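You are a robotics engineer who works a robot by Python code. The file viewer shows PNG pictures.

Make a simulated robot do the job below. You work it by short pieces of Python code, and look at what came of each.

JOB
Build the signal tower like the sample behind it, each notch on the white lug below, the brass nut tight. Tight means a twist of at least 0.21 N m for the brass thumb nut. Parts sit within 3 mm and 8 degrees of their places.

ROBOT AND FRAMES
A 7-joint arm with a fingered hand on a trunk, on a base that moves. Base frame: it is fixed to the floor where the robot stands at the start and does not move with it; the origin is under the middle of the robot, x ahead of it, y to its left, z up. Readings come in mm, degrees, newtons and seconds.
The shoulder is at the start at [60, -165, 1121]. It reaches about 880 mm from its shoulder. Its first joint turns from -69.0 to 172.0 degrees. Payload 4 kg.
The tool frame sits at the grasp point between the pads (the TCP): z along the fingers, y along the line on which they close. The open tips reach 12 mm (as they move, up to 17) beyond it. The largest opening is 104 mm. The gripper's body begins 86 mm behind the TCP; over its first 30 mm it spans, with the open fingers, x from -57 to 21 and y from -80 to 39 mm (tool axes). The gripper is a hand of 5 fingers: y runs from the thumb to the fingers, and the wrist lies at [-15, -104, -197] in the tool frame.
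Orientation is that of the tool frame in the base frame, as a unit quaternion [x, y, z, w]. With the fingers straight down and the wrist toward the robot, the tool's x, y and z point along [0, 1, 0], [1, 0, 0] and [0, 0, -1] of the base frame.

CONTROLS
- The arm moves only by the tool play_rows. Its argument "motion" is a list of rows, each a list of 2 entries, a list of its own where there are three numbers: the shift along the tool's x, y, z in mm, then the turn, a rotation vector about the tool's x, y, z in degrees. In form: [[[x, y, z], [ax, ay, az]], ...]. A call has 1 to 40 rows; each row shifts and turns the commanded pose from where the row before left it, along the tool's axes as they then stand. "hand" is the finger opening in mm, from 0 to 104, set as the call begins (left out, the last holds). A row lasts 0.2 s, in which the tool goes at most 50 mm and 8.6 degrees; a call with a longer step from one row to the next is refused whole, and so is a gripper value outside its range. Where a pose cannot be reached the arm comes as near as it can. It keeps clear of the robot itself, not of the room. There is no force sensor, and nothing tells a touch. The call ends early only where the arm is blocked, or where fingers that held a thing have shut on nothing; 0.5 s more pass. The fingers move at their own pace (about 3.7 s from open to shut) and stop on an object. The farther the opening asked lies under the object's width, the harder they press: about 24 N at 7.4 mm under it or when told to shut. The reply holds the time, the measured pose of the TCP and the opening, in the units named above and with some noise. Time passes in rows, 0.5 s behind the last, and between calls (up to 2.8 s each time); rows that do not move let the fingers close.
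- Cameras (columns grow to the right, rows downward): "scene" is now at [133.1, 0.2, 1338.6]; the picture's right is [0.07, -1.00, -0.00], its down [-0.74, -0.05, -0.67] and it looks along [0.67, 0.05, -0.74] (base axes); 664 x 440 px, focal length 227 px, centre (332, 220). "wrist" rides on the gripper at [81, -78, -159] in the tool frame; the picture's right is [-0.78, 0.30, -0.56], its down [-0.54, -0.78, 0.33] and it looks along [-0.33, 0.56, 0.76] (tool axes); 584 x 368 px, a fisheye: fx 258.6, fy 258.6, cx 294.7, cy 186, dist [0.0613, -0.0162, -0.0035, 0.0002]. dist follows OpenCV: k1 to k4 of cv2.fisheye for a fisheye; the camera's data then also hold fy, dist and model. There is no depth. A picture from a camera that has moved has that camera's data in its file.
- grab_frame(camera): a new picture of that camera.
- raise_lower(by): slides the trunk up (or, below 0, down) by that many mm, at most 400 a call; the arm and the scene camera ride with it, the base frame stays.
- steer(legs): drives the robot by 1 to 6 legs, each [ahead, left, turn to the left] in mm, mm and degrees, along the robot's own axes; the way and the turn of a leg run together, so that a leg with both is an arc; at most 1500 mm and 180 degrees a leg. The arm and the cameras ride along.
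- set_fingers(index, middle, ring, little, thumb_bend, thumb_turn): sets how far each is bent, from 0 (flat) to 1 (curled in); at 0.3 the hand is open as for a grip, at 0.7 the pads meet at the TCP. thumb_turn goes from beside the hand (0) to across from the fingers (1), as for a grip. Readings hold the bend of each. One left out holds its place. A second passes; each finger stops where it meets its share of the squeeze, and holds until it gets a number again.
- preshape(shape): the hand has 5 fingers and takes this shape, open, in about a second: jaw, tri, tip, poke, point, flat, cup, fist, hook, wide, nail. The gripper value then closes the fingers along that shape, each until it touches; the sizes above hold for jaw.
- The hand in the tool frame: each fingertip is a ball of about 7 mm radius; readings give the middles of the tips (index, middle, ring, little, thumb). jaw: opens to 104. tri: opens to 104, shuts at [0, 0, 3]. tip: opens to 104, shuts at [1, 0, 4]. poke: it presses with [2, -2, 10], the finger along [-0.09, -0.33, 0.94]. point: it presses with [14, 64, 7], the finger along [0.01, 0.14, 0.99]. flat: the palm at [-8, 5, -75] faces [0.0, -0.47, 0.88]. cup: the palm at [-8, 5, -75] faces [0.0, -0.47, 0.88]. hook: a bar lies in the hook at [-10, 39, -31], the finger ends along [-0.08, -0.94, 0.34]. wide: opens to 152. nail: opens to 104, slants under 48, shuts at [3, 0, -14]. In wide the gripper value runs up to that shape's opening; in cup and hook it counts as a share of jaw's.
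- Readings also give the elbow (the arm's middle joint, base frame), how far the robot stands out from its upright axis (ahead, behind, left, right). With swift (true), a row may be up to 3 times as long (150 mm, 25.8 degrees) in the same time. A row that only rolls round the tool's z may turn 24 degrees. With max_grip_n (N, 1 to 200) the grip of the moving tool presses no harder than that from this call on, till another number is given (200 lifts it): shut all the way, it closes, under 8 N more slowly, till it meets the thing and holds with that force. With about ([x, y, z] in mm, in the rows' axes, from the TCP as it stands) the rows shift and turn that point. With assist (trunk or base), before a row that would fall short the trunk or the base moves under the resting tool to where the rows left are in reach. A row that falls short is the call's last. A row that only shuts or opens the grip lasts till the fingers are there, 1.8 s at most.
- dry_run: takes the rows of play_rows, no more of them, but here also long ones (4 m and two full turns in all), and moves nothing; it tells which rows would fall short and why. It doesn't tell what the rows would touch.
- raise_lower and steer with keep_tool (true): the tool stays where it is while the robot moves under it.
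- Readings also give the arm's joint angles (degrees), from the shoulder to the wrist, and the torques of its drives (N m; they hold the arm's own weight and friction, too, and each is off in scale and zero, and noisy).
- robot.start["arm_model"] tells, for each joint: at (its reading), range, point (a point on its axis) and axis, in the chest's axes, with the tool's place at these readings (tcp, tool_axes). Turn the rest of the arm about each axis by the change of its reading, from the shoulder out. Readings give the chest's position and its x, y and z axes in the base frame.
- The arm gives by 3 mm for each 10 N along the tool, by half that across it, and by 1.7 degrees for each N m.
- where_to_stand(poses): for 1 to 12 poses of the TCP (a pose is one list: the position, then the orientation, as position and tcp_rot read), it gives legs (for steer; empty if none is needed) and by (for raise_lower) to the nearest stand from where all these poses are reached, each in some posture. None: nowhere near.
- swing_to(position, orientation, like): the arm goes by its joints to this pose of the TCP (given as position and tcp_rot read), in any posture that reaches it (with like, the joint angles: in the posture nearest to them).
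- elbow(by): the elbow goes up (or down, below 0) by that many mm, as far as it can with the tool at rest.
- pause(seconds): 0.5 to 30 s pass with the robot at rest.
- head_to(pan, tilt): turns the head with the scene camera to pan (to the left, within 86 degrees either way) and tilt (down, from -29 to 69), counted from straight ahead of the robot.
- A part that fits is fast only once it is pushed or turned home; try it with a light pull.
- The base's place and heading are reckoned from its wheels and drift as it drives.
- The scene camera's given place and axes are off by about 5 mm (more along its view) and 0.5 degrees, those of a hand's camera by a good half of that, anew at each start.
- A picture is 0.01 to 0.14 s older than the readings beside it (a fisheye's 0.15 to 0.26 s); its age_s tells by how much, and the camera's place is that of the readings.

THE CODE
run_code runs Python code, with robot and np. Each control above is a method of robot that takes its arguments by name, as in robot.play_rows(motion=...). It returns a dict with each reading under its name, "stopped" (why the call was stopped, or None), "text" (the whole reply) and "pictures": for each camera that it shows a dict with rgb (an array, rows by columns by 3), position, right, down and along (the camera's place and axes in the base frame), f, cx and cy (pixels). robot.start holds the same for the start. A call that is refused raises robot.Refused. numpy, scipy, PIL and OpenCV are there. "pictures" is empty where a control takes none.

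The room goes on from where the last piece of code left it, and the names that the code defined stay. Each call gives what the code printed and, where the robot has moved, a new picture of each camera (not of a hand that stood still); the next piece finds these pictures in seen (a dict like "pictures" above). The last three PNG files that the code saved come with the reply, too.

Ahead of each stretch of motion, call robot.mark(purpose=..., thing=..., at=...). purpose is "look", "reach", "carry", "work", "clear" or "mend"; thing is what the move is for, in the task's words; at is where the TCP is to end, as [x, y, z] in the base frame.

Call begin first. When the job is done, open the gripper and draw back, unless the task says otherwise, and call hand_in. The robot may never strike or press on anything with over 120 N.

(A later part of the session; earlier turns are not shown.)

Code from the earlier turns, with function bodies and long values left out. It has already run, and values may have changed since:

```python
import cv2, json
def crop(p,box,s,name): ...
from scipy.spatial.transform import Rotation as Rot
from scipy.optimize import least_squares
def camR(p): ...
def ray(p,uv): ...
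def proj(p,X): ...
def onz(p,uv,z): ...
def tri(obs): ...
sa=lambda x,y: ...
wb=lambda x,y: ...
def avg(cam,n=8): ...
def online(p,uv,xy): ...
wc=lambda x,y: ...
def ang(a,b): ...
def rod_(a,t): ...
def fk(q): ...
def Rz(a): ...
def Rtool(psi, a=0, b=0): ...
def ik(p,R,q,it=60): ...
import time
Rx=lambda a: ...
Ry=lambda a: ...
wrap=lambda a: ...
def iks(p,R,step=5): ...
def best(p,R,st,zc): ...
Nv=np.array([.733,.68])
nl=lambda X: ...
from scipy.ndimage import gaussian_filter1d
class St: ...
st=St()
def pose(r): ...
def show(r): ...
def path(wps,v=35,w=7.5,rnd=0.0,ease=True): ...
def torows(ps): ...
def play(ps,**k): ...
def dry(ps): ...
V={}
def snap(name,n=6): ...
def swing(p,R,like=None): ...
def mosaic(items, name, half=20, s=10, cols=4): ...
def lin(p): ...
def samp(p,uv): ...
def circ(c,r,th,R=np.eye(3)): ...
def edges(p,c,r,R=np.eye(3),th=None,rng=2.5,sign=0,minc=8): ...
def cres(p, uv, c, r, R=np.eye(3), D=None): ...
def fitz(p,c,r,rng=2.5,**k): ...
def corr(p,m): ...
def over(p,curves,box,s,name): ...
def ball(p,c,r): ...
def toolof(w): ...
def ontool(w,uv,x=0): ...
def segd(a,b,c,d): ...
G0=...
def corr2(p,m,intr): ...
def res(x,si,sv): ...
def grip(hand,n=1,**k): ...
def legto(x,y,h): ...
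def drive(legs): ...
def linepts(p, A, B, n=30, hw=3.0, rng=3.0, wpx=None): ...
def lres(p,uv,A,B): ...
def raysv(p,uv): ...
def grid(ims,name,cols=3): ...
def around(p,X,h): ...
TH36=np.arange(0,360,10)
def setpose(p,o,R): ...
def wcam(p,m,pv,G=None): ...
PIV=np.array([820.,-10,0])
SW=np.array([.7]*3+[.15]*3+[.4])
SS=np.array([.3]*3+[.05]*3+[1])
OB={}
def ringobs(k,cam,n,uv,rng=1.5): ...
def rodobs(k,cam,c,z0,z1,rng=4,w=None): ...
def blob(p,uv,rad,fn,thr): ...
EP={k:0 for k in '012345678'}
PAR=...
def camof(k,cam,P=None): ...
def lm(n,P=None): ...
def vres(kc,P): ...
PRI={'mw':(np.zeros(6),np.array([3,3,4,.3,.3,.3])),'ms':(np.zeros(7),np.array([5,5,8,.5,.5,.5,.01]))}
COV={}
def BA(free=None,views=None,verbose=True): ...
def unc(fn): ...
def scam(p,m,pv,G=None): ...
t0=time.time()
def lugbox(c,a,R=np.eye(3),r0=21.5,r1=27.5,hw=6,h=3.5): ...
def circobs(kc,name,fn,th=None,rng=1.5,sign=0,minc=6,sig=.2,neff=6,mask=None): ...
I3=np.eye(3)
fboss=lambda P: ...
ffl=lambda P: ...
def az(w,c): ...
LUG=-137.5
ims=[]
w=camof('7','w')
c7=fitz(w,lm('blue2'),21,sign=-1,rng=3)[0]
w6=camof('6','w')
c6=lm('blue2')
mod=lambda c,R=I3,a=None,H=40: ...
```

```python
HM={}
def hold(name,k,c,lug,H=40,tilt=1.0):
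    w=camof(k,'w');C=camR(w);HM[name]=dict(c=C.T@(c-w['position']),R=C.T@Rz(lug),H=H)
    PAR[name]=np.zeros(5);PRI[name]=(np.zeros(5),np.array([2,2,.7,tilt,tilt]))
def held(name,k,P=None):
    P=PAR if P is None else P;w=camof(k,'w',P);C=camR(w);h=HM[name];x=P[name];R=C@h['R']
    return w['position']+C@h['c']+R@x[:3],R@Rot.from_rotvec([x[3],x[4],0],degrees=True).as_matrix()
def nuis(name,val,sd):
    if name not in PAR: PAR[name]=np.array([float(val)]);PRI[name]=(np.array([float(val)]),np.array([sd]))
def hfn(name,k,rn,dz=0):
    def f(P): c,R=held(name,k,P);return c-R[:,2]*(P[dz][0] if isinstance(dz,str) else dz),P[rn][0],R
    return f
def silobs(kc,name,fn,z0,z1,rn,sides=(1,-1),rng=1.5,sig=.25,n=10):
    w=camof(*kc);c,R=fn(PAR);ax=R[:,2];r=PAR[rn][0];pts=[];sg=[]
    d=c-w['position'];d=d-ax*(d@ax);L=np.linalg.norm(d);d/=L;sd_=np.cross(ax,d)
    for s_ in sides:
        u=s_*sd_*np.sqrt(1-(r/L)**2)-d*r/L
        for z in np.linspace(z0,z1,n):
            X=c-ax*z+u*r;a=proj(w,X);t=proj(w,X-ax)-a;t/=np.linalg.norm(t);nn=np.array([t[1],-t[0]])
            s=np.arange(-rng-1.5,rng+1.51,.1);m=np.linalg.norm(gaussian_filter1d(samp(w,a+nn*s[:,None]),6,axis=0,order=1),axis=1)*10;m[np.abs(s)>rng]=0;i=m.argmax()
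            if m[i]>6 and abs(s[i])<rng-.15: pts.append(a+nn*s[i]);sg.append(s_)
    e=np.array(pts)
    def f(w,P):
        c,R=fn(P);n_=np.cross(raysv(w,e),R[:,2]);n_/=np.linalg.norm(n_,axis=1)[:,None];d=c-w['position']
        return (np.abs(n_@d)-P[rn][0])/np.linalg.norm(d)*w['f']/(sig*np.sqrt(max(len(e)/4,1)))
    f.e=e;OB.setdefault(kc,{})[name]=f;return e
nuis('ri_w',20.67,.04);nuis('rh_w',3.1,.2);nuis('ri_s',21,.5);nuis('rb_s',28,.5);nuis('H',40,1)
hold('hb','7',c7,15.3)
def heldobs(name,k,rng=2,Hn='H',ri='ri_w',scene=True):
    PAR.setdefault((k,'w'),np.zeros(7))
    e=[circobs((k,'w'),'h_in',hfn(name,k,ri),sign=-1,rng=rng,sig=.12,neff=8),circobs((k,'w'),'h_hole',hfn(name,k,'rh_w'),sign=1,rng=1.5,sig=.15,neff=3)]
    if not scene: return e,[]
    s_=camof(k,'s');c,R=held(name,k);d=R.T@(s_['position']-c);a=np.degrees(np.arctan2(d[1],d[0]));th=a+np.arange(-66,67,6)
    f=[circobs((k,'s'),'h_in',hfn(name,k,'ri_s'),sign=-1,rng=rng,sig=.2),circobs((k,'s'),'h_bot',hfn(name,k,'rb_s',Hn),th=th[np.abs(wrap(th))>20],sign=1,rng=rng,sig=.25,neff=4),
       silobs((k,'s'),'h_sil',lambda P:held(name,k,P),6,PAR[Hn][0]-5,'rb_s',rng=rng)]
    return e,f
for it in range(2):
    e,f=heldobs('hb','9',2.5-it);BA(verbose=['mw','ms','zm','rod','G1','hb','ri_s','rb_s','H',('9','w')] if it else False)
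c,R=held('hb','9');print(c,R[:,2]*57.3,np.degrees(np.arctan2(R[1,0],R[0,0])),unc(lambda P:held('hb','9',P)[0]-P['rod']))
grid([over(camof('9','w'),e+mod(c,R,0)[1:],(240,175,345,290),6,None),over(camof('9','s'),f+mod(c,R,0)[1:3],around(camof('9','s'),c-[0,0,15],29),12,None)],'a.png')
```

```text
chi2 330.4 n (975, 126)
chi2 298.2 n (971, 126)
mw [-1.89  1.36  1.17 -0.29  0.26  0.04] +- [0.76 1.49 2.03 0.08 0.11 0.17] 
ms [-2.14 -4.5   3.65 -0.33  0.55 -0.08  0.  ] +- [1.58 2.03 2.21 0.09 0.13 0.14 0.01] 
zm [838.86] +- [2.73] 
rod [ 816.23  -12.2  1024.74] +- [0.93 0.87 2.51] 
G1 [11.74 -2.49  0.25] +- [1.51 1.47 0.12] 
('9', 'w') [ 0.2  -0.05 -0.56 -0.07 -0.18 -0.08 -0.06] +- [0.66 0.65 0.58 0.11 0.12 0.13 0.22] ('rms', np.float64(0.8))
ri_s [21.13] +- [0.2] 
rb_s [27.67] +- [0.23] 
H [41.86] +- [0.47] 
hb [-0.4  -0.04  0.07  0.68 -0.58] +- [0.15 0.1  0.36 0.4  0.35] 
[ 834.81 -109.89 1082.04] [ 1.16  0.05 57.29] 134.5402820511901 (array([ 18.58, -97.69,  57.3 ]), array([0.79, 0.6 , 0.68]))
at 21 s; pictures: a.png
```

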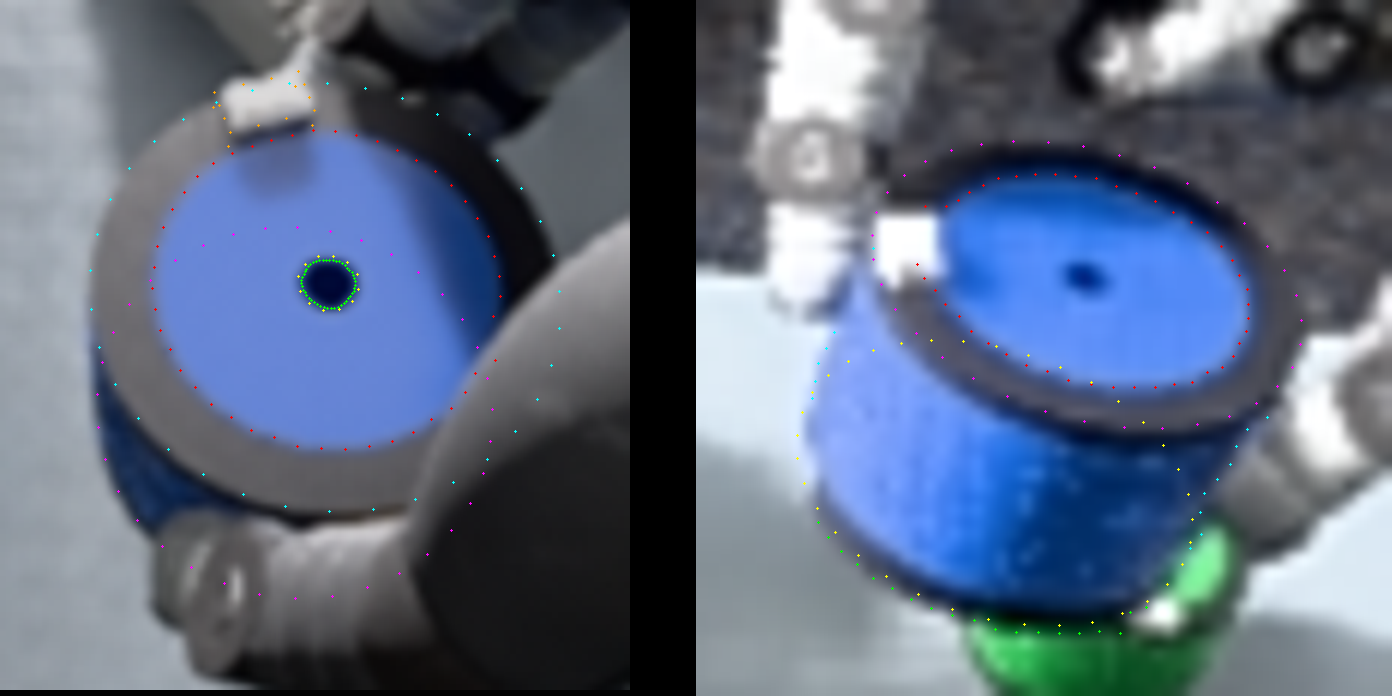

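```python
def tomap(p,k): G=PAR['G%d'%EP[k]];return Rz(G[2])@(np.array(p,float)-PIV)+PIV+[G[0],G[1],0]
def tobase(p,k): G=PAR['G%d'%EP[k]];return Rz(-G[2])@(np.array(p,float)-PIV-[G[0],G[1],0])+PIV
def aim(name,k,zb,lug,H=None,off=(0,0),level=True):
    H=PAR['H'][0] if H is None else H
    c,R=held(name,k);b=c-R[:,2]*H;g=Rz(PAR['G%d'%EP[k]][2])
    D=Rz(lug)@R.T if level else Rz(lug-np.degrees(np.arctan2(R[1,0],R[0,0])))
    p=np.r_[PAR['rod'][:2]+off,zb]+D@(tomap(V[k]['cp'],k)-b)
    return tobase(p,k),g.T@D@g@V[k]['cR']
def margins(p,R):
    C=np.array(st.r['chest axes']).T;o=[a for a in iks(C.T@(p-st.r['chest position']),C.T@R,5) if a[1][5]<0]
    return (round(o[0][0]),o[0][1].round(),(C@o[0][2]+st.r['chest position']).round()) if o else None
for z,l in [(1034,170),(1034,180),(1034,195),(1034,210),(1034,222.5),(960,222.5),(900,222.5),(857,222.5)]: print(z,l,margins(*aim('hb','9',z,l)))
for l in (180,200,222.5):
    dry(path([aim('hb','9',1034,l),aim('hb','9',980,l),aim('hb','9',870,222.5),aim('hb','9',857,222.5)]))
```

```text
1034 170 (25, array([ 98.,  41., -84.,  83., 139., -88., -29.]), array([ 936., -329., 1161.]))
1034 180 (21, array([101.,  36., -89.,  77., 143., -94., -38.]), array([ 929., -304., 1176.]))
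1034 195 (13, array([ 106.,   29.,  -98.,   70.,  148., -102.,  -53.]), array([ 913., -268., 1200.]))
1034 210 (6, array([ 112.,   22., -111.,   65.,  155., -109.,  -70.]), array([ 888., -234., 1233.]))
1034 222.5 (2, array([ 117.,   14., -122.,   62.,  159., -113.,  -85.]), array([ 859., -207., 1261.]))
960 222.5 (9, array([ 111.,   15., -124.,   66.,  155., -106.,  -88.]), array([ 871., -202., 1228.]))
900 222.5 (13, array([ 103.,   17., -120.,   66.,  148., -102.,  -87.]), array([ 882., -199., 1184.]))
857 222.5 (16, array([  99.,   16., -120.,   65.,  145.,  -99.,  -89.]), array([ 883., -193., 1159.]))
every row is in reach
fingertips at the last pose, as now bent (base frame): [[779.0, -18.0, 888.0], [776.0, -2.0, 880.0], [807.0, 49.0, 933.0], [808.0, 62.0, 932.0], [840.0, -4.0, 885.0]]
every row is in reach
fingertips at the last pose, as now bent (base frame): [[779.0, -18.0, 888.0], [776.0, -2.0, 880.0], [807.0, 49.0, 933.0], [808.0, 62.0, 932.0], [840.0, -4.0, 885.0]]
every row is in reach
fingertips at the last pose, as now bent (base frame): [[778.0, -18.0, 888.0], [776.0, -2.0, 880.0], [807.0, 48.0, 933.0], [808.0, 62.0, 932.0], [839.0, -4.0, 885.0]]
at 21 s; pictures: scene, wrist
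```

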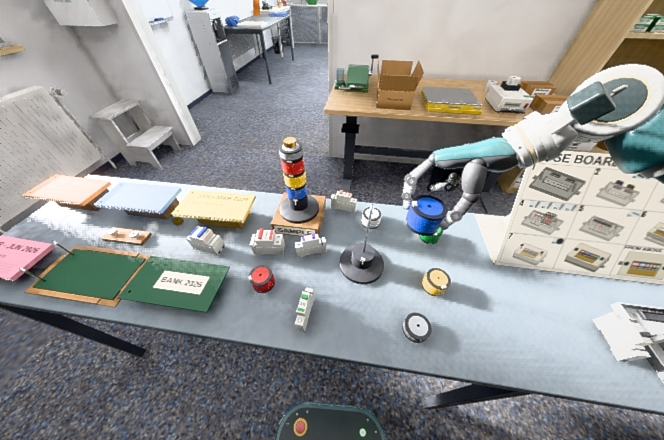

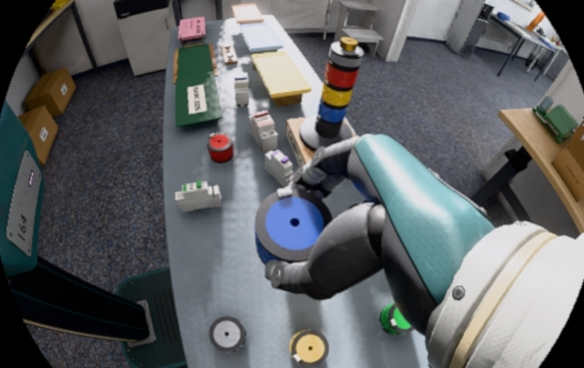

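```python
robot.mark(purpose='carry',thing='blue module',at=[float(x) for x in aim('hb','9',857,222.5)[0].round()])
r=play(path([aim('hb','9',1033,200)]))
v=snap('10');EP['10']=1
def autoobs(k,names=('cap','yel','red','green','white'),cams='ws',rng=2.2):
    for cam in cams:
        w=camof(k,cam)
        for n in names:
            u=proj(w,lm(n));H,W=w['rgb'].shape[:2]
            if not(12<u[0]<W-12 and 10<u[1]<H-10): continue
            try: c,r_,sd,e=fitz(w,lm(n),21,rng=rng if cam=='w' else 1.2,sign=-1)
            except Exception: continue
            ok=abs(r_-21)<1 and sd<.33 and len(e)>24
            if ok: OB.setdefault((k,cam),{})[n]=(proj(w,c),max(.12,sd*.7)*(48/len(e))**2)
            else: OB.get((k,cam),{}).pop(n,None)
            print(cam,n,'ok' if ok else 'bad',(proj(w,c)-u).round(1),round(r_,1),round(sd,2),len(e),end=' | ')
    print()
autoobs('10')
def maplines(names=('cap','yel','red','green','white')):
    return [np.vstack([circ(lm(n),21,TH36[::2]) for n in names]),circ(*fboss(PAR)[:2],TH36),circ(*ffl(PAR)[:2],TH36),np.array([PAR['rod']-[0,0,z] for z in range(0,169,12)])]
over(camof('10','w'),maplines(),(0,0,584,368),2,'a.png');over(camof('10','s'),maplines(),(300,150,460,300),7,'b.png');
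```

```text
t 23.7 stopped None p [ 809.4   -7.  1064.1] dp [0.12 2.92 1.25] dr [0.02 0.55 0.14] w 47.8
  q [96.2, 26.5, -80.2, 68.0, 138.1, -110.9, -48.7] tq [14.17, -1.26, 3.64, 0.46, 1.12, -0.11, -0.05] elb [914.2, -247.4, 1158.0] chest [445.6, -312.0, 1117.9] xyh [444.9, -311.9, 46.8]
w cap ok [-2.7 -0.5] 21.0 0.1 48 | w yel ok [-2.4 -0.5] 21.0 0.11 44 | w red bad [-7.7 -3.5] 13.7 0.14 15 | s cap ok [ 0.6 -0.1] 20.9 0.1 48 | s yel ok [ 0.5 -0.1] 21.4 0.15 44 | s red ok [ 0.7 -0.3] 21.0 0.21 46 | s green ok [ 0.5 -0.3] 21.0 0.22 44 | s white ok [ 0.4 -0.3] 21.7 0.22 47 |
at 24 s; pictures: scene, wrist, a.png, b.png
```

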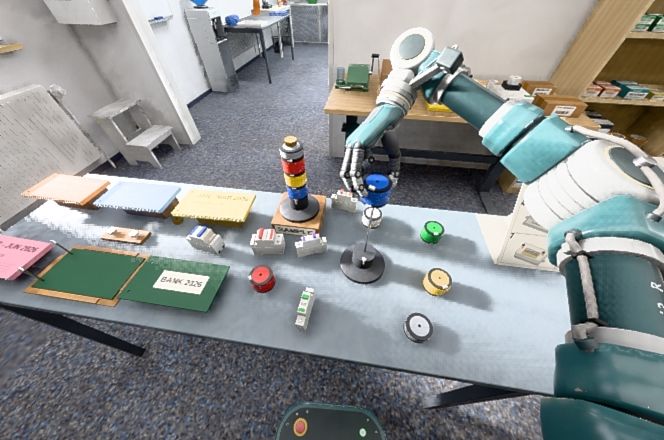

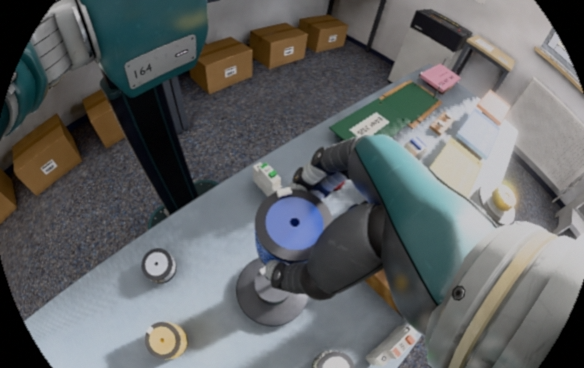

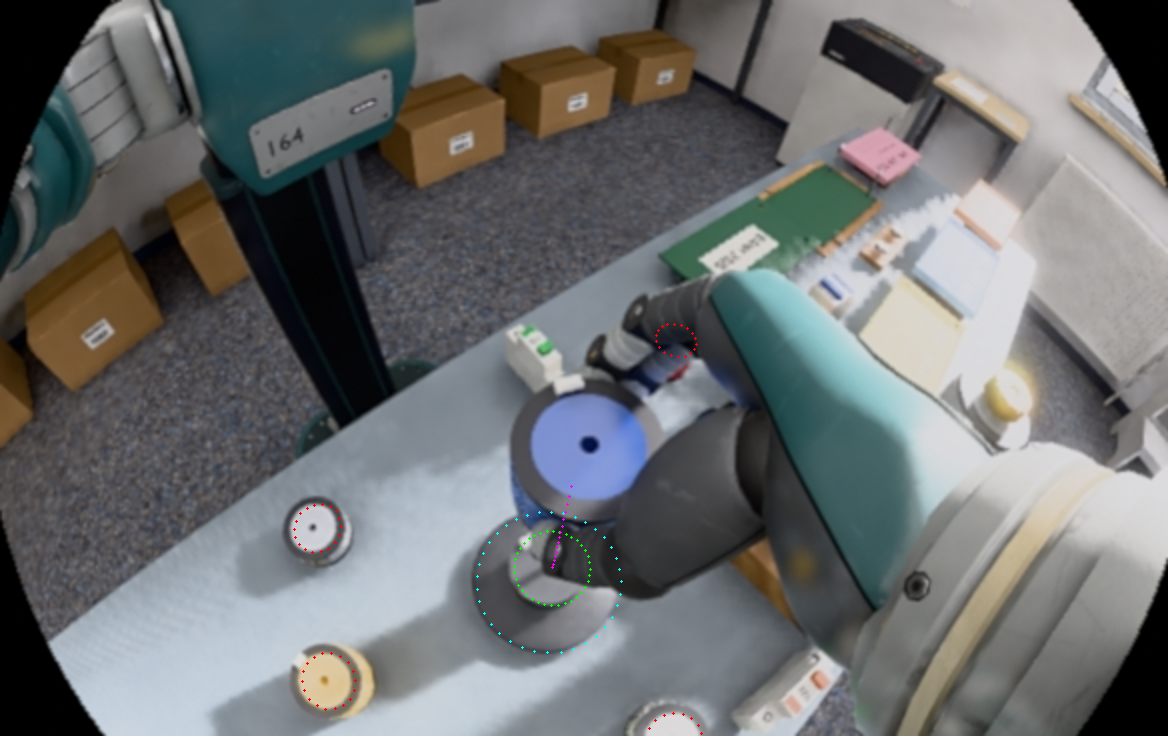

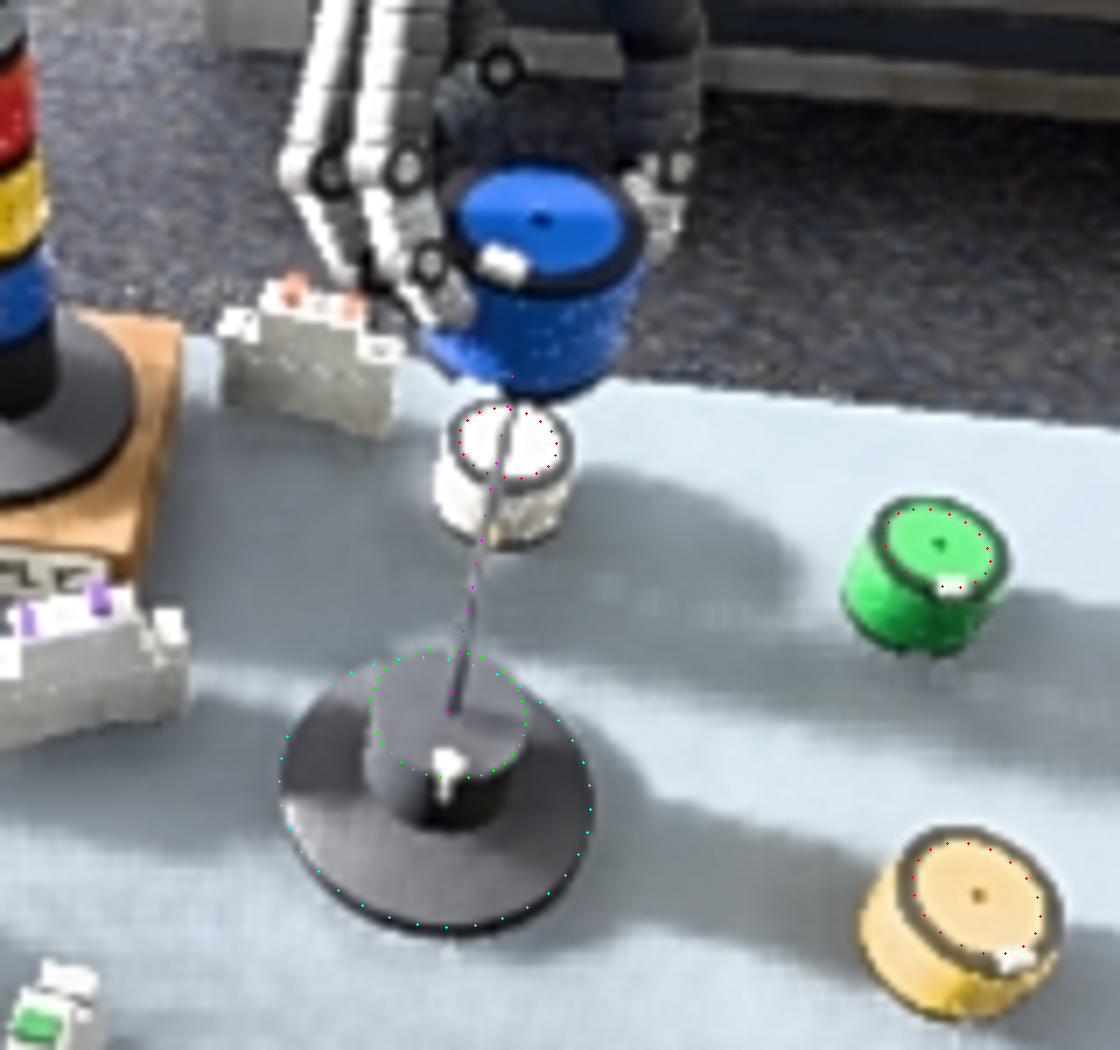

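```python
SS=np.array([.6]*3+[.1]*3+[1])
for kc in list(PRI):
    if isinstance(kc,tuple) and kc[1]=='s': PRI[kc]=(np.zeros(7),SS)
hm=np.zeros((368,584),np.uint8)
cv2.fillPoly(hm,[np.array([(250,225),(253,200),(272,182),(285,165),(312,140),(360,130),(400,138),(445,170),(500,220),(584,215),(584,368),(420,368),(420,335),(395,315),(378,278),(335,302),(300,305),(270,308),(256,300),(256,270),(250,250)])],1)
hm2=np.zeros((368,584),np.uint8)
cv2.fillPoly(hm2,[np.array([(252,225),(255,200),(272,182),(288,165),(312,140),(360,130),(400,138),(445,170),(500,220),(584,215),(584,368),(420,368),(420,335),(395,315),(378,278),(335,302),(305,299),(275,292),(262,280),(260,265),(253,250)])],1)
def notHand(e,m=hm2):
    i=np.clip(e.round().astype(int),0,[583,367]);return (m[i[:,1],i[:,0]]==0)&(np.hypot(e[:,0]-294.7,e[:,1]-186)<290)
PAR['tab']=np.array([346.,832.,42.8,797.]);PRI['tab']=(PAR['tab'].copy(),np.array([50,50,5,10.]))
def tabline(P,i,l): a=np.radians(P['tab'][2]);return np.stack([P['tab'][i]*np.cos(a)-l*np.sin(a),P['tab'][i]*np.sin(a)+l*np.cos(a),0*l+P['tab'][3]],-1)
def tabobs(kc,i,rng=3,lr=(-900,150)):
    w=camof(*kc);l=np.linspace(*lr,70);X=tabline(PAR,i,l);a=proj(w,X);t=proj(w,tabline(PAR,i,l+1))-a;t/=np.linalg.norm(t,axis=1)[:,None];n=np.stack([t[:,1],-t[:,0]],1)
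    n*=np.sign(((proj(w,X+np.r_[Nv,0]*(1 if i else -1))-a)*n).sum(1))[:,None]
    s=np.arange(-rng-1.5,rng+1.51,.1);pr=np.mean([samp(w,a[:,None]+n[:,None]*s[None,:,None]+t[:,None]*o) for o in(-2,-1,0,1,2)],0).mean(2)
    m=-gaussian_filter1d(pr,6,axis=1,order=1)*10;m[:,np.abs(s)>rng]=0;j=m.argmax(1);H,W=w['rgb'].shape[:2]
    ok=(m.max(1)>10)&(np.abs(s[j])<rng-.2)&(a[:,0]>5)&(a[:,0]<W-6)&(a[:,1]>5)&(a[:,1]<H-6)
    if kc[1]=='w':ok&=notHand(a,hm)
    e=(a+n*s[j][:,None])[ok]
    if len(e)<8: OB[kc].pop('tab%d'%i,None);return np.zeros((0,2))
    q=least_squares(lambda x:s[j][ok]-np.polyval(x,l[ok]/500),[0,0,np.median(s[j][ok])],loss='cauchy',f_scale=.3);e=e[np.abs(q.fun)<.5]
    def f(w,P): return lres(w,e,*tabline(P,i,np.array([-900.,0])))/(.25*np.sqrt(max(len(e)/3,1)))
    f.e=e;OB[kc]['tab%d'%i]=f;return e
print(nl(onz(camof('10','w'),(100,272),797)),nl(onz(camof('10','s'),(420,207),797)))
PAR['tab'][0]=nl(onz(camof('10','w'),(100,272),797))[0];PAR['tab'][1]=nl(onz(camof('10','s'),(420,207),797))[0]
BA(verbose=False)
def baseobs(k,boss=True,rng=1.5):
    th=np.arange(0,360,5.);out=[]
    for cam in 'ws':
        w=camof(k,cam);d=np.abs(wrap(th-az(w,PAR['rod'])));mk=notHand if cam=='w' else None
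        if boss: circobs((k,cam),'boss',fboss,th=th[np.abs(wrap(th-LUG))>25],minc=7,sig=.3,neff=3,mask=mk,rng=rng)
        circobs((k,cam),'fl',ffl,th=th[(d>35)&(d<95)],sign=1,rng=rng,sig=.25,neff=3,mask=mk)
def allpts(kc): return [o if n=='rod' else o.e if callable(o) else o[0][None] for n,o in OB[kc].items()]
for it in range(2):
    for k in ['2','3','4','9','10']: tabobs((k,'w'),0,5-3*it)
    for kc in [('1','w'),('2','w'),('4','w'),('5','w'),('9','s'),('10','s'),('0','s')]: tabobs(kc,1,4-2*it,(-880,-420))
    baseobs('10');heldobs('hb','10',2.5-it);rodobs('10','s',PAR['rod'][:2],865,1005,1.2,camof('10','s'))
    BA(verbose=['mw','ms','zm','rod','G1','hb','ri_s','rb_s','H','tab',('10','w'),('10','s')] if it else False)
def report(name,k,Hn='H'):
    def f(P): c,R=held(name,k,P);return np.r_[c-R[:,2]*P[Hn][0]-P['rod'],R[:2,2]*57.3,np.degrees(np.arctan2(R[1,0],R[0,0]))%360]
    y,s=unc(f);print('bottom-tip',y[:3],'+-',s[:3],'tilt',y[3:5],'+-',s[3:5],'lug',round(y[5],1))
    print({kc[1]+n:round(float(np.sqrt(np.sum(np.square(lres(camof(*kc),o,PAR['rod'],PAR['rod']-[0,0,150])/(.25*np.sqrt(len(o)/3)) if n=='rod' else o(camof(*kc),PAR) if callable(o) else (proj(camof(*kc),lm(n))-o[0])/o[1])))),1) for kc in[(k,'w'),(k,'s')] if kc in OB for n,o in OB[kc].items()})
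    return y
report('hb','10')
over(camof('10','w'),allpts(('10','w')),(0,0,584,368),2,'a.png');over(camof('10','s'),allpts(('10','s')),(320,160,440,290),8,'b.png');
```

```text
[ 370.12 -803.68  797.  ] [ 837.71 -749.82  797.  ]
chi2 307.1 n (1003, 144)
10 s rod 35 0.37 [816.12 -12.49 865.  ] [ 815.86  -12.14 1005.  ]
chi2 482.1 n (1670, 144)
10 s rod 37 0.32 [815.91 -12.77 865.  ] [ 815.54  -12.27 1005.  ]
chi2 427.8 n (1809, 144)
mw [-1.16  1.66  1.45 -0.34  0.23 -0.01] +- [0.65 1.37 1.94 0.07 0.1  0.16] 
ms [-1.59 -5.14  2.73 -0.52  0.49 -0.17  0.  ] +- [1.39 1.87 1.96 0.1  0.14 0.14 0.01] 
zm [838.11] +- [2.54] 
rod [ 815.94  -12.37 1024.3 ] +- [0.77 0.76 2.38] 
G1 [11.78 -1.16  0.17] +- [1.23 1.21 0.12] 
ri_s [21.12] +- [0.15] 
rb_s [28.05] +- [0.19] 
H [41.46] +- [0.38] 
hb [-0.46  0.    0.19  0.55 -0.48] +- [0.13 0.08 0.31 0.28 0.28] 
tab [362.22 840.33  42.53 796.41] +- [1.69 2.42 0.17 2.73] 
('10', 'w') [-0.02  0.5  -0.03  0.23 -0.15 -0.22  0.17] +- [0.62 0.61 0.54 0.12 0.1  0.12 0.19] ('rms', np.float64(0.5))
('10', 's') [-0.29  0.12 -0.   -0.05 -0.06 -0.01  0.  ] +- [0.52 0.53 0.49 0.07 0.07 0.07 1.  ] ('rms', np.float64(0.5))
bottom-tip [3.75 6.15 8.92] +- [0.41 0.39 0.68] tilt [ 0.25 -0.34] +- [0.29 0.31] lug 199.8
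{'wcap': 0.6, 'wyel': 0.4, 'wtab0': 1.4, 'wboss': 1.1, 'wfl': 1.1, 'wh_in': 6.7, 'wh_hole': 1.2, 'scap': 0.5, 'syel': 0.6, 'sred': 0.9, 'sgreen': 0.1, 'swhite': 0.5, 'stab1': 0.8, 'sboss': 2.8, 'sfl': 1.2, 'sh_in': 4.3, 'sh_bot': 2.7, 'sh_sil': 5.0, 'srod': 1.9}
at 24 s; pictures: a.png, b.png
```

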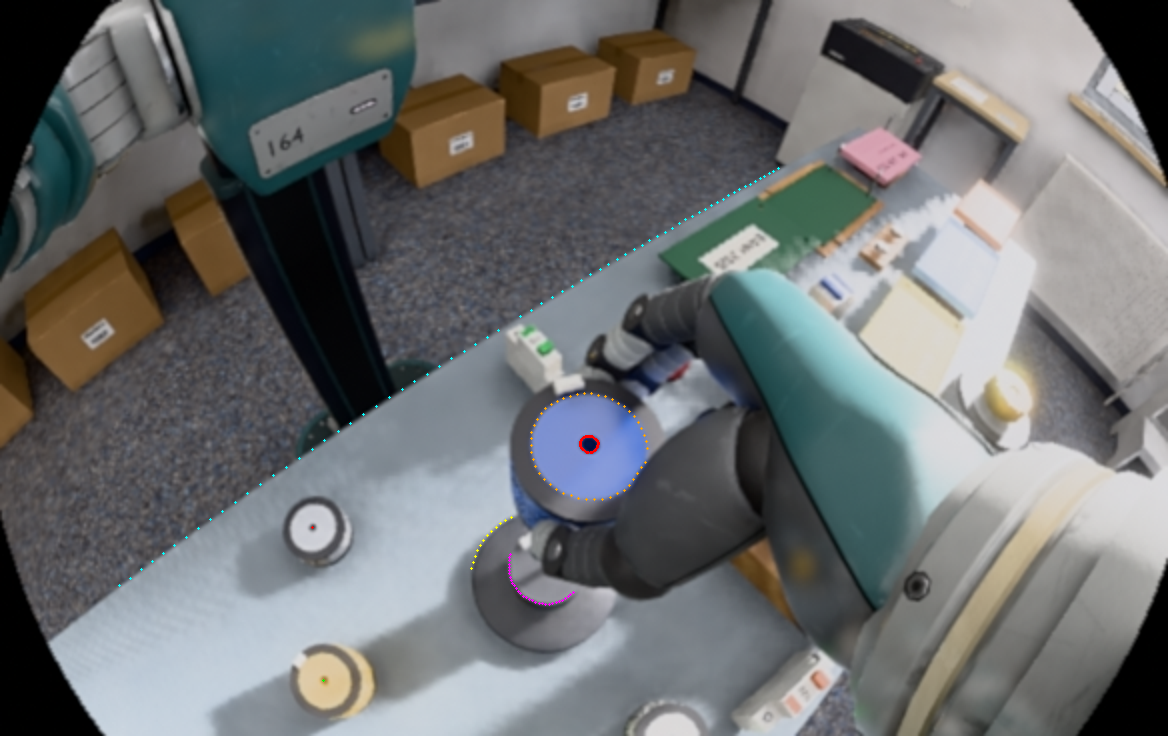

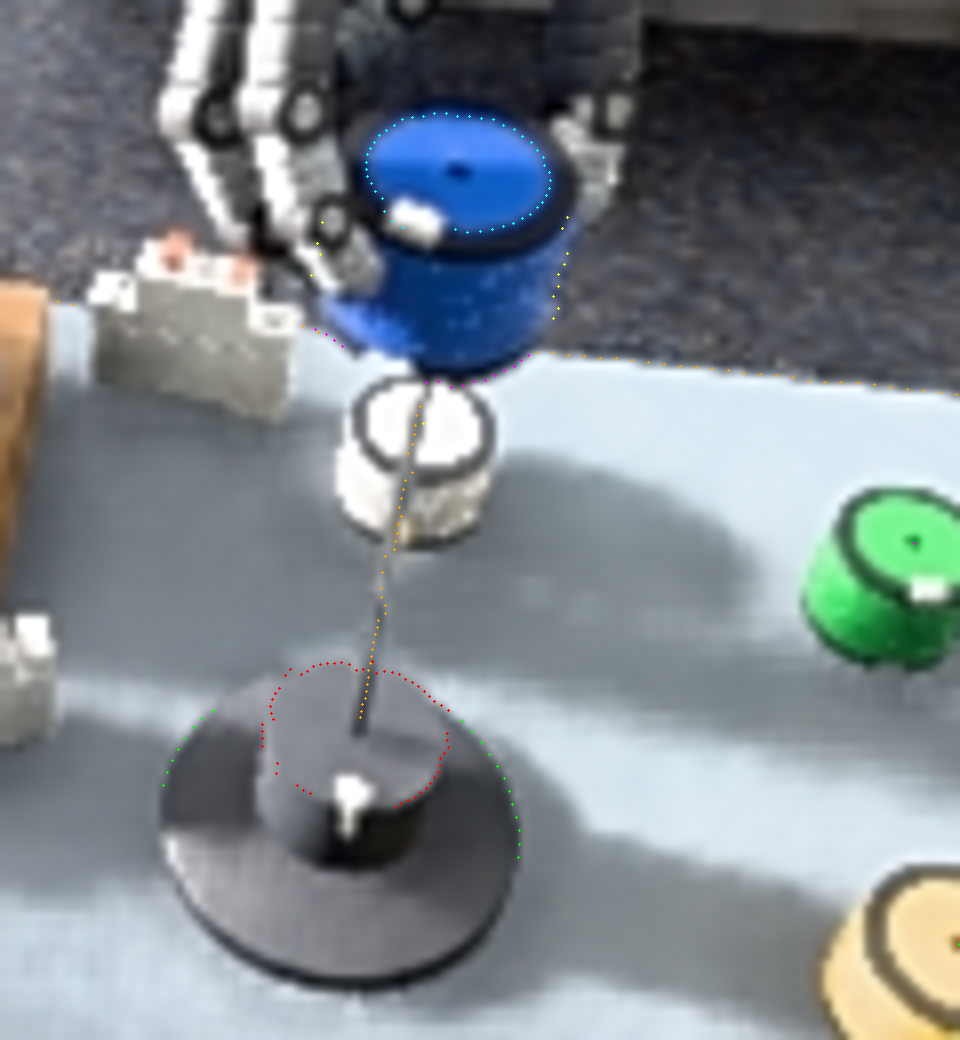

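```python
def heldobs(name,k,rng=2,Hn='H',ri='ri_w',scene=True,sides=(),lugm=True):
    PAR.setdefault((k,'w'),np.zeros(7));th=np.arange(0,360,5.);thl=th[np.abs(wrap(th))>22] if lugm else th
    thumb=lambda e:(e[:,0]-316)*.78+(e[:,1]-236)*.62<-2.0
    e=[circobs((k,'w'),'h_in',hfn(name,k,ri),th=thl,sign=-1,rng=rng,sig=.12,neff=8,mask=thumb),circobs((k,'w'),'h_hole',hfn(name,k,'rh_w'),sign=1,rng=1.5,sig=.15,neff=3)]
    if not scene: return e,[]
    s_=camof(k,'s');c,R=held(name,k);d=R.T@(s_['position']-c);a=np.degrees(np.arctan2(d[1],d[0]));th=a+np.arange(-60,61,5)
    f=[circobs((k,'s'),'h_in',hfn(name,k,'ri_s'),th=thl[np.abs(wrap(thl))>28] if lugm else thl,sign=-1,rng=rng,sig=.2),circobs((k,'s'),'h_bot',hfn(name,k,'rb_s',Hn),th=th[np.abs(wrap(th))>24],sign=1,rng=rng,sig=.25,neff=4,minc=20)]
    OB[k,'s'].pop('h_sil',None)
    if sides: f.append(silobs((k,'s'),'h_sil',lambda P:held(name,k,P),6,PAR[Hn][0]-5,'rb_s',sides=sides,rng=rng,sig=.4))
    return e,f
for k in('9','10'): heldobs('hb',k,1.2)
OB['10','s'].pop('boss')
BA(verbose=['hb','H']);report('hb','10')
r=play(path([aim('hb','10',PAR['rod'][2]+3.5,200,level=False)],v=6)+[aim('hb','10',PAR['rod'][2]+3.5,200,level=False)])
def measure(k,name,names=('cap','yel','red','green','white'),wn=('cap','yel'),Hn='H',ri='ri_w',boss=True,z0=865,z1=1000,ep=1,lugm=True,prev=None,verbose=False):
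    if k not in V: snap(k)
    EP[k]=ep
    if prev: PAR.setdefault((k,'w'),PAR[prev,'w'].copy());PAR.setdefault((k,'s'),PAR[prev,'s'].copy())
    autoobs(k,wn,'w');autoobs(k,names,'s');OB.setdefault((k,'w'),{});tabobs((k,'w'),0,4)
    vs=[(k,'w'),(k,'s')];BA(free=vs,views=vs,verbose=False)
    for it in range(2):
        tabobs((k,'w'),0,2);tabobs((k,'s'),1,2,(-880,-420));baseobs(k,boss);OB[k,'s'].pop('boss',None)
        heldobs(name,k,2.2-it,Hn,ri,lugm=lugm)
        if z1>z0+30: rodobs(k,'s',PAR['rod'][:2],z0,z1,1.2,camof(k,'s'))
        if it==0: BA(free=vs+[name],views=vs,verbose=False)
        else: BA(verbose=verbose or [name,(k,'w')])
    y=report(name,k,Hn);c,R=held(name,k)
    grid([over(camof(k,'w'),allpts((k,'w')),(130,150,370,368),3,None),over(camof(k,'s'),allpts((k,'s')),around(camof(k,'s'),c-[0,0,40],41),8,None)],'a.png');return y
measure('11','hb',prev='10');print(toolof(V['11']['w'])[0]-st.p,toolof(V['10']['w'])[0]-V['10']['cp'])
```

```text
chi2 315.5 n (1762, 144)
H [41.13] +- [0.56] 
hb [-0.59  0.05  0.5   0.8  -0.5 ] +- [0.14 0.08 0.33 0.31 0.32] 
bottom-tip [3.91 5.91 9.44] +- [0.44 0.42 0.8 ] tilt [ 0.19 -0.12] +- [0.32 0.34] lug 199.9
{'wcap': 0.7, 'wyel': 0.3, 'wtab0': 1.4, 'wboss': 1.1, 'wfl': 1.1, 'wh_in': 3.7, 'wh_hole': 1.3, 'scap': 0.6, 'syel': 0.6, 'sred': 0.8, 'sgreen': 0.1, 'swhite': 0.5, 'stab1': 0.8, 'sfl': 1.3, 'sh_in': 1.6, 'sh_bot': 2.0, 'srod': 1.9}
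t 24.6 stopped None p [ 806.2  -12.4 1057.8] dp [0.84 3.42 0.89] dr [ 0.01  0.51 -0.16] w 47.8
  q [95.4, 27.7, -80.1, 70.6, 137.9, -109.8, -48.1] tq [14.1, -1.74, 4.1, 0.7, 1.12, -0.04, 0.04] elb [916.5, -255.1, 1153.0] chest [445.5, -311.9, 1117.9] xyh [444.9, -311.9, 46.8]
w cap ok [ 2.3 -0.5] 20.8 0.07 48 | w yel ok [ 1.7 -0.8] 20.9 0.19 45 | 
s cap ok [-0.3 -0.1] 21.0 0.11 48 | s yel ok [-0.4 -0.1] 21.3 0.15 45 | s red ok [-0.2 -0.2] 21.0 0.2 45 | s green ok [-0.2 -0.1] 21.0 0.12 43 | s white bad [-0.3  0. ] 21.5 0.35 43 | 
chi2 4.6 n (96, 14)
11 s rod 32 0.45 [815.84 -12.32 865.  ] [ 815.51  -11.87 1000.  ]
chi2 37.2 n (409, 19)
11 s rod 32 0.46 [815.9  -12.41 865.  ] [ 815.62  -12.02 1000.  ]
chi2 350.9 n (2165, 158)
hb [-0.63  0.06  0.55  0.8  -0.51] +- [0.13 0.08 0.3  0.26 0.27] 
('11', 'w') [ 0.49  0.22  0.55 -0.08 -0.04  0.09  0.02] +- [0.56 0.54 0.51 0.12 0.09 0.12 0.19] ('rms', np.float64(0.3))
bottom-tip [ 0.91 -0.68  4.23] +- [0.38 0.36 0.78] tilt [0.2  0.08] +- [0.28 0.28] lug 200.2
{'wcap': 0.6, 'wyel': 0.3, 'wtab0': 1.0, 'wboss': 1.4, 'wfl': 0.8, 'wh_in': 3.6, 'wh_hole': 1.4, 'scap': 0.5, 'syel': 0.3, 'sred': 0.7, 'sgreen': 0.2, 'stab1': 0.7, 'sfl': 1.5, 'sh_in': 1.4, 'sh_bot': 2.2, 'srod': 2.0}
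[-0.46  4.06  1.55] [-0.3   2.8   2.26]
at 25 s; pictures: scene, wrist, a.png
```

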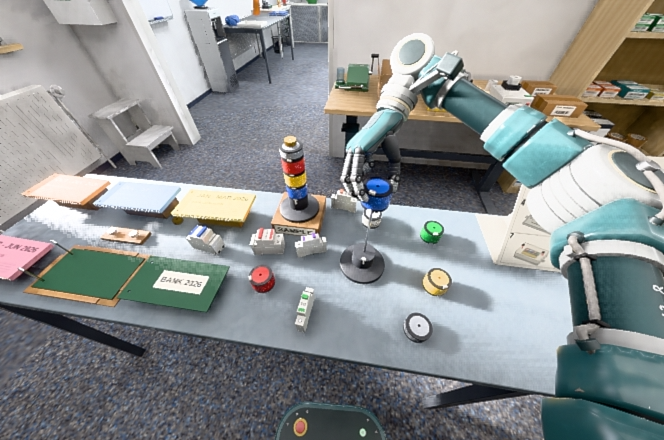

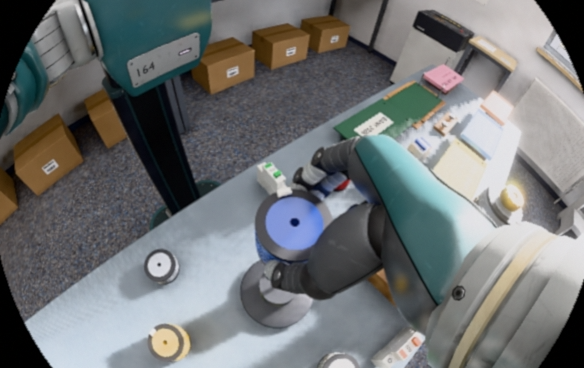

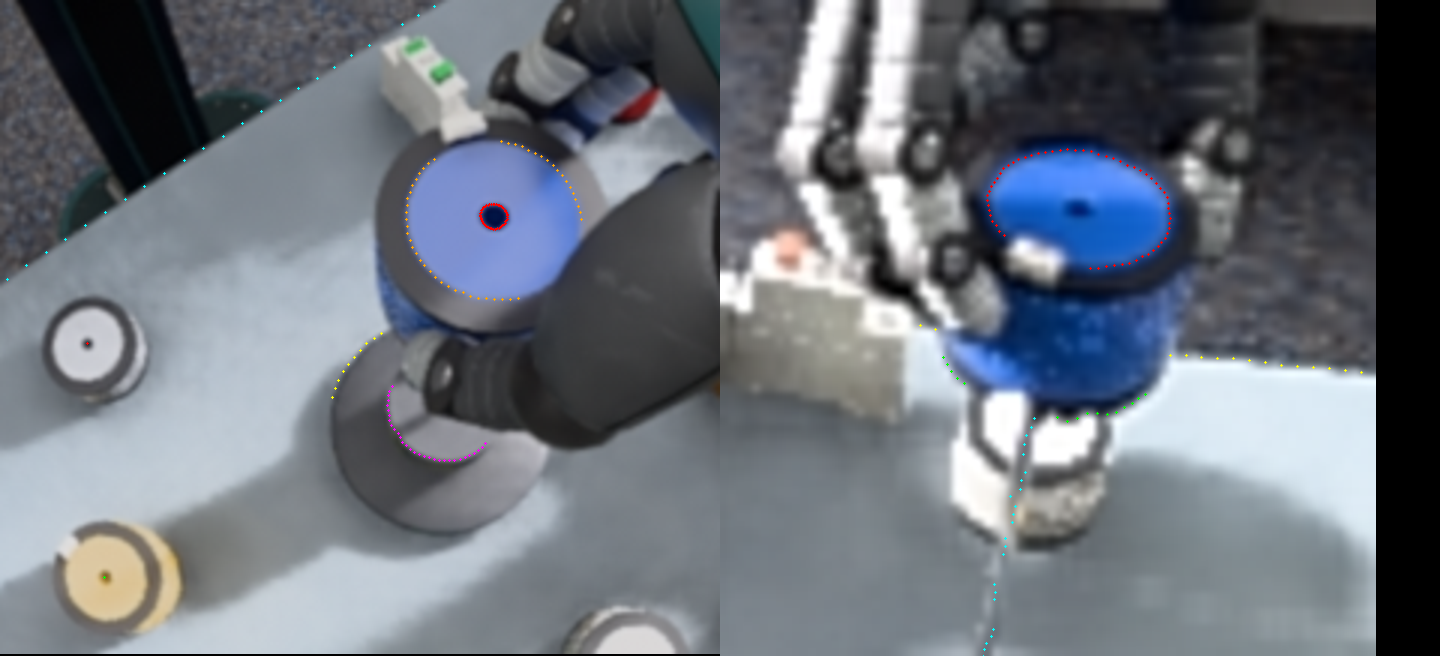

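```python
zt=PAR['rod'][2]
r=play([aim('hb','11',zt+z,200.2,level=False) for z in(2.5,1,-1,-3,-5,-7)])
def newhold(name,old):
    HM[name]=HM[old];PAR[name]=PAR[old].copy();PRI[name]=(PAR[old].copy(),np.array([1,1,1.5,2,2]))
newhold('hb2','hb')
measure('12','hb2',prev='11',z1=985);print(toolof(V['12']['w'])[0]-st.p)
```

```text
t 26.0 stopped None p [ 805.2  -12.5 1046.6] dp [0.74 2.63 0.92] dr [-0.08  0.44 -0.17] w 47.8
  q [94.3, 28.0, -80.2, 71.3, 137.0, -108.9, -48.5] tq [14.24, -0.63, 4.1, 0.74, 1.04, 0.0, -0.06] elb [916.1, -253.9, 1146.7] chest [445.6, -311.9, 1117.9] xyh [444.9, -311.9, 46.8]
w cap ok [-0.5  1.1] 21.0 0.1 48 | w yel ok [-0.4  0.9] 20.9 0.13 45 | 
s cap ok [0.1 0.1] 20.9 0.1 48 | s yel ok [0.1 0. ] 21.3 0.14 45 | s red ok [ 0.2 -0.1] 21.0 0.14 44 | s green ok [0.1 0. ] 20.9 0.13 43 | s white bad [0.3 0.2] 22.6 0.44 25 | 
chi2 5.3 n (95, 14)
12 s rod 25 0.41 [815.39 -11.62 865.  ] [815.78 -12.16 985.  ]
chi2 36.4 n (403, 19)
12 s rod 26 0.41 [815.46 -11.71 865.  ] [815.82 -12.2  985.  ]
chi2 383.5 n (2567, 177)
hb2 [-0.64  0.05  0.52  0.95 -0.72] +- [0.17 0.1  0.39 0.42 0.44] 
('12', 'w') [-0.02  0.53  0.82 -0.03  0.04  0.    0.07] +- [0.55 0.51 0.52 0.11 0.09 0.11 0.19] ('rms', np.float64(0.3))
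bottom-tip [-0.55 -0.38 -6.58] +- [0.43 0.42 0.76] tilt [0.5  0.34] +- [0.43 0.46] lug 200.2
{'wcap': 1.0, 'wyel': 0.6, 'wtab0': 1.0, 'wboss': 1.7, 'wfl': 1.3, 'wh_in': 3.4, 'wh_hole': 1.3, 'scap': 0.2, 'syel': 0.1, 'sred': 0.6, 'sgreen': 0.2, 'stab1': 1.0, 'sfl': 1.4, 'sh_in': 1.1, 'sh_bot': 1.5, 'srod': 1.7}
[0.16 2.89 1.47]
at 26 s; pictures: scene, wrist, a.png
```

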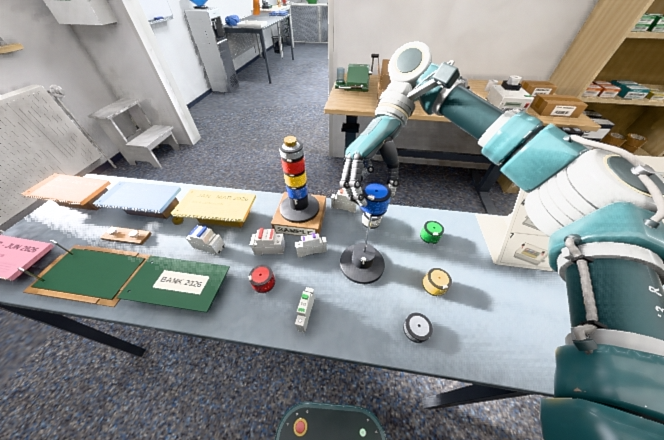

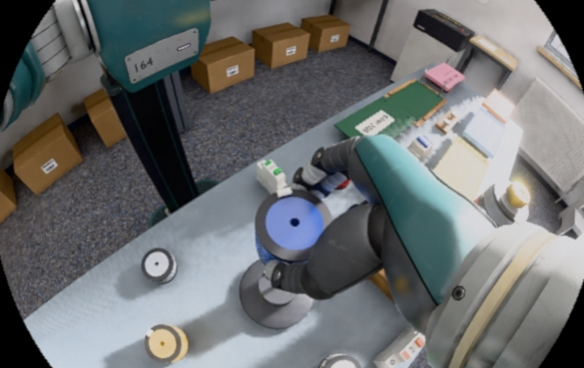

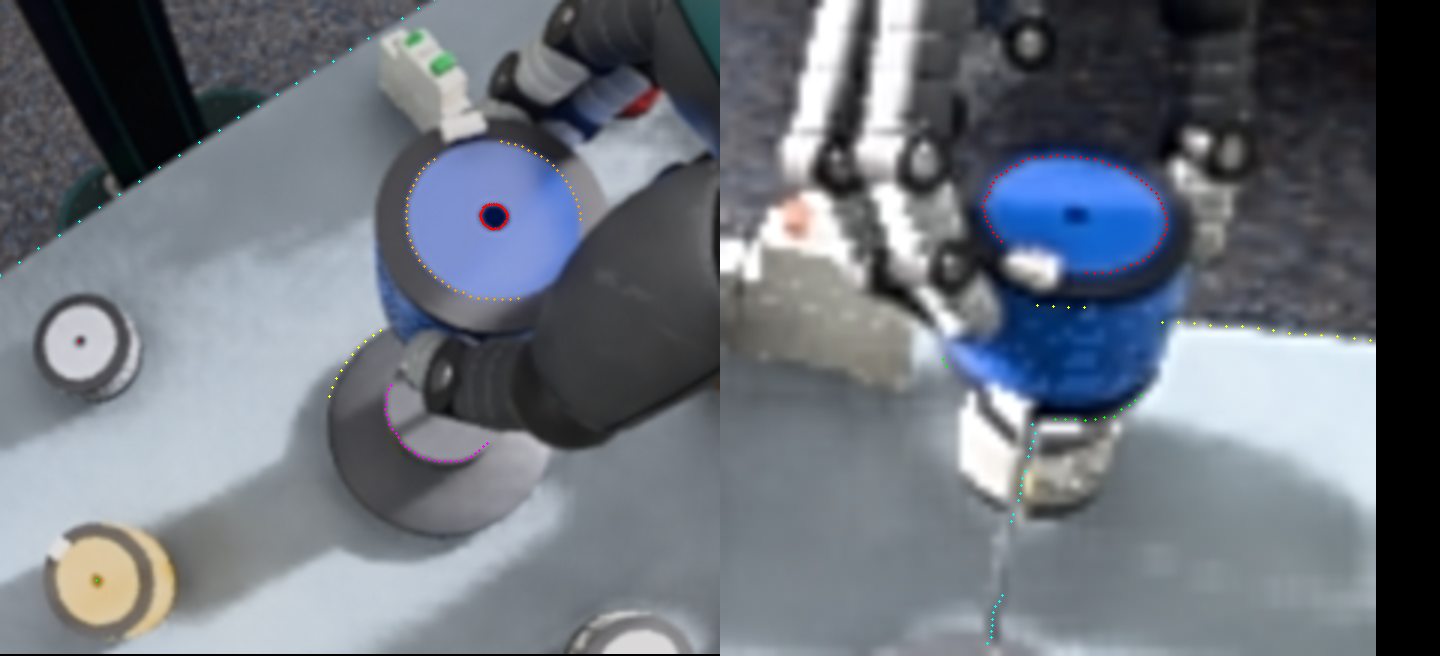

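```python
def slide(name,k,zs,ls,H=None,level=False,off=(0,0)): return [aim(name,k,z,l,H=H,level=level,off=off) for z,l in zip(zs,ls)]
zs=zt-np.array([12,20,30,41,53,65,75,80]);ls=[200.2,200.5,202,204.5,207.5,210.5,213,214]
r=play(slide('hb2','12',zs,ls,off=(-.2,-.1)))
newhold('hb3','hb2')
measure('13','hb3',prev='12',z1=860,boss=False);print(toolof(V['13']['w'])[0]-st.p)
over(camof('13','w'),maplines(),(200,120,400,320),5,'b.png');
```

```text
t 28.1 stopped None p [804.4 -11.3 973.6] dp [-1.18  3.25  1.53] dr [0.1  0.28 0.15] w 48.1
  q [88.1, 23.9, -82.8, 70.0, 129.8, -112.3, -62.9] tq [13.84, -1.36, 4.16, 1.32, 1.03, -0.22, 0.06] elb [909.6, -228.0, 1115.5] chest [445.7, -311.6, 1121.2] xyh [444.9, -311.9, 46.8]
w cap ok [ 0.8 -1.3] 21.0 0.08 48 | w yel ok [ 0.5 -1.3] 21.1 0.1 45 | 
s cap ok [0. 0.] 21.0 0.11 48 | s yel ok [-0.   0.1] 21.5 0.2 44 | s red ok [ 0.  -0.1] 20.9 0.21 47 | s green ok [-0.1  0. ] 20.9 0.22 44 | s white bad [1.3 0.2] 19.6 0.47 11 | 
chi2 5.0 n (93, 14)
chi2 68.4 n (335, 19)
chi2 437.4 n (2900, 196)
hb3 [-0.56 -0.08  0.09  0.24 -0.66] +- [0.17 0.1  0.39 0.43 0.46] 
('13', 'w') [ 0.66 -0.26 -0.21 -0.03 -0.05  0.05  0.04] +- [0.55 0.49 0.52 0.11 0.09 0.11 0.18] ('rms', np.float64(0.5))
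bottom-tip [ -1.38   0.59 -79.8 ] +- [0.42 0.39 0.76] tilt [ 0.45 -0.69] +- [0.44 0.48] lug 214.3
{'wcap': 0.4, 'wyel': 1.0, 'wtab0': 1.2, 'wfl': 0.9, 'wh_in': 4.7, 'wh_hole': 4.5, 'scap': 0.2, 'syel': 0.3, 'sred': 0.2, 'sgreen': 0.3, 'stab1': 0.9, 'sfl': 1.7, 'sh_in': 2.5, 'sh_bot': 1.6}
[-3.07  3.6   3.46]
at 28 s; pictures: scene, wrist, a.png, b.png
```

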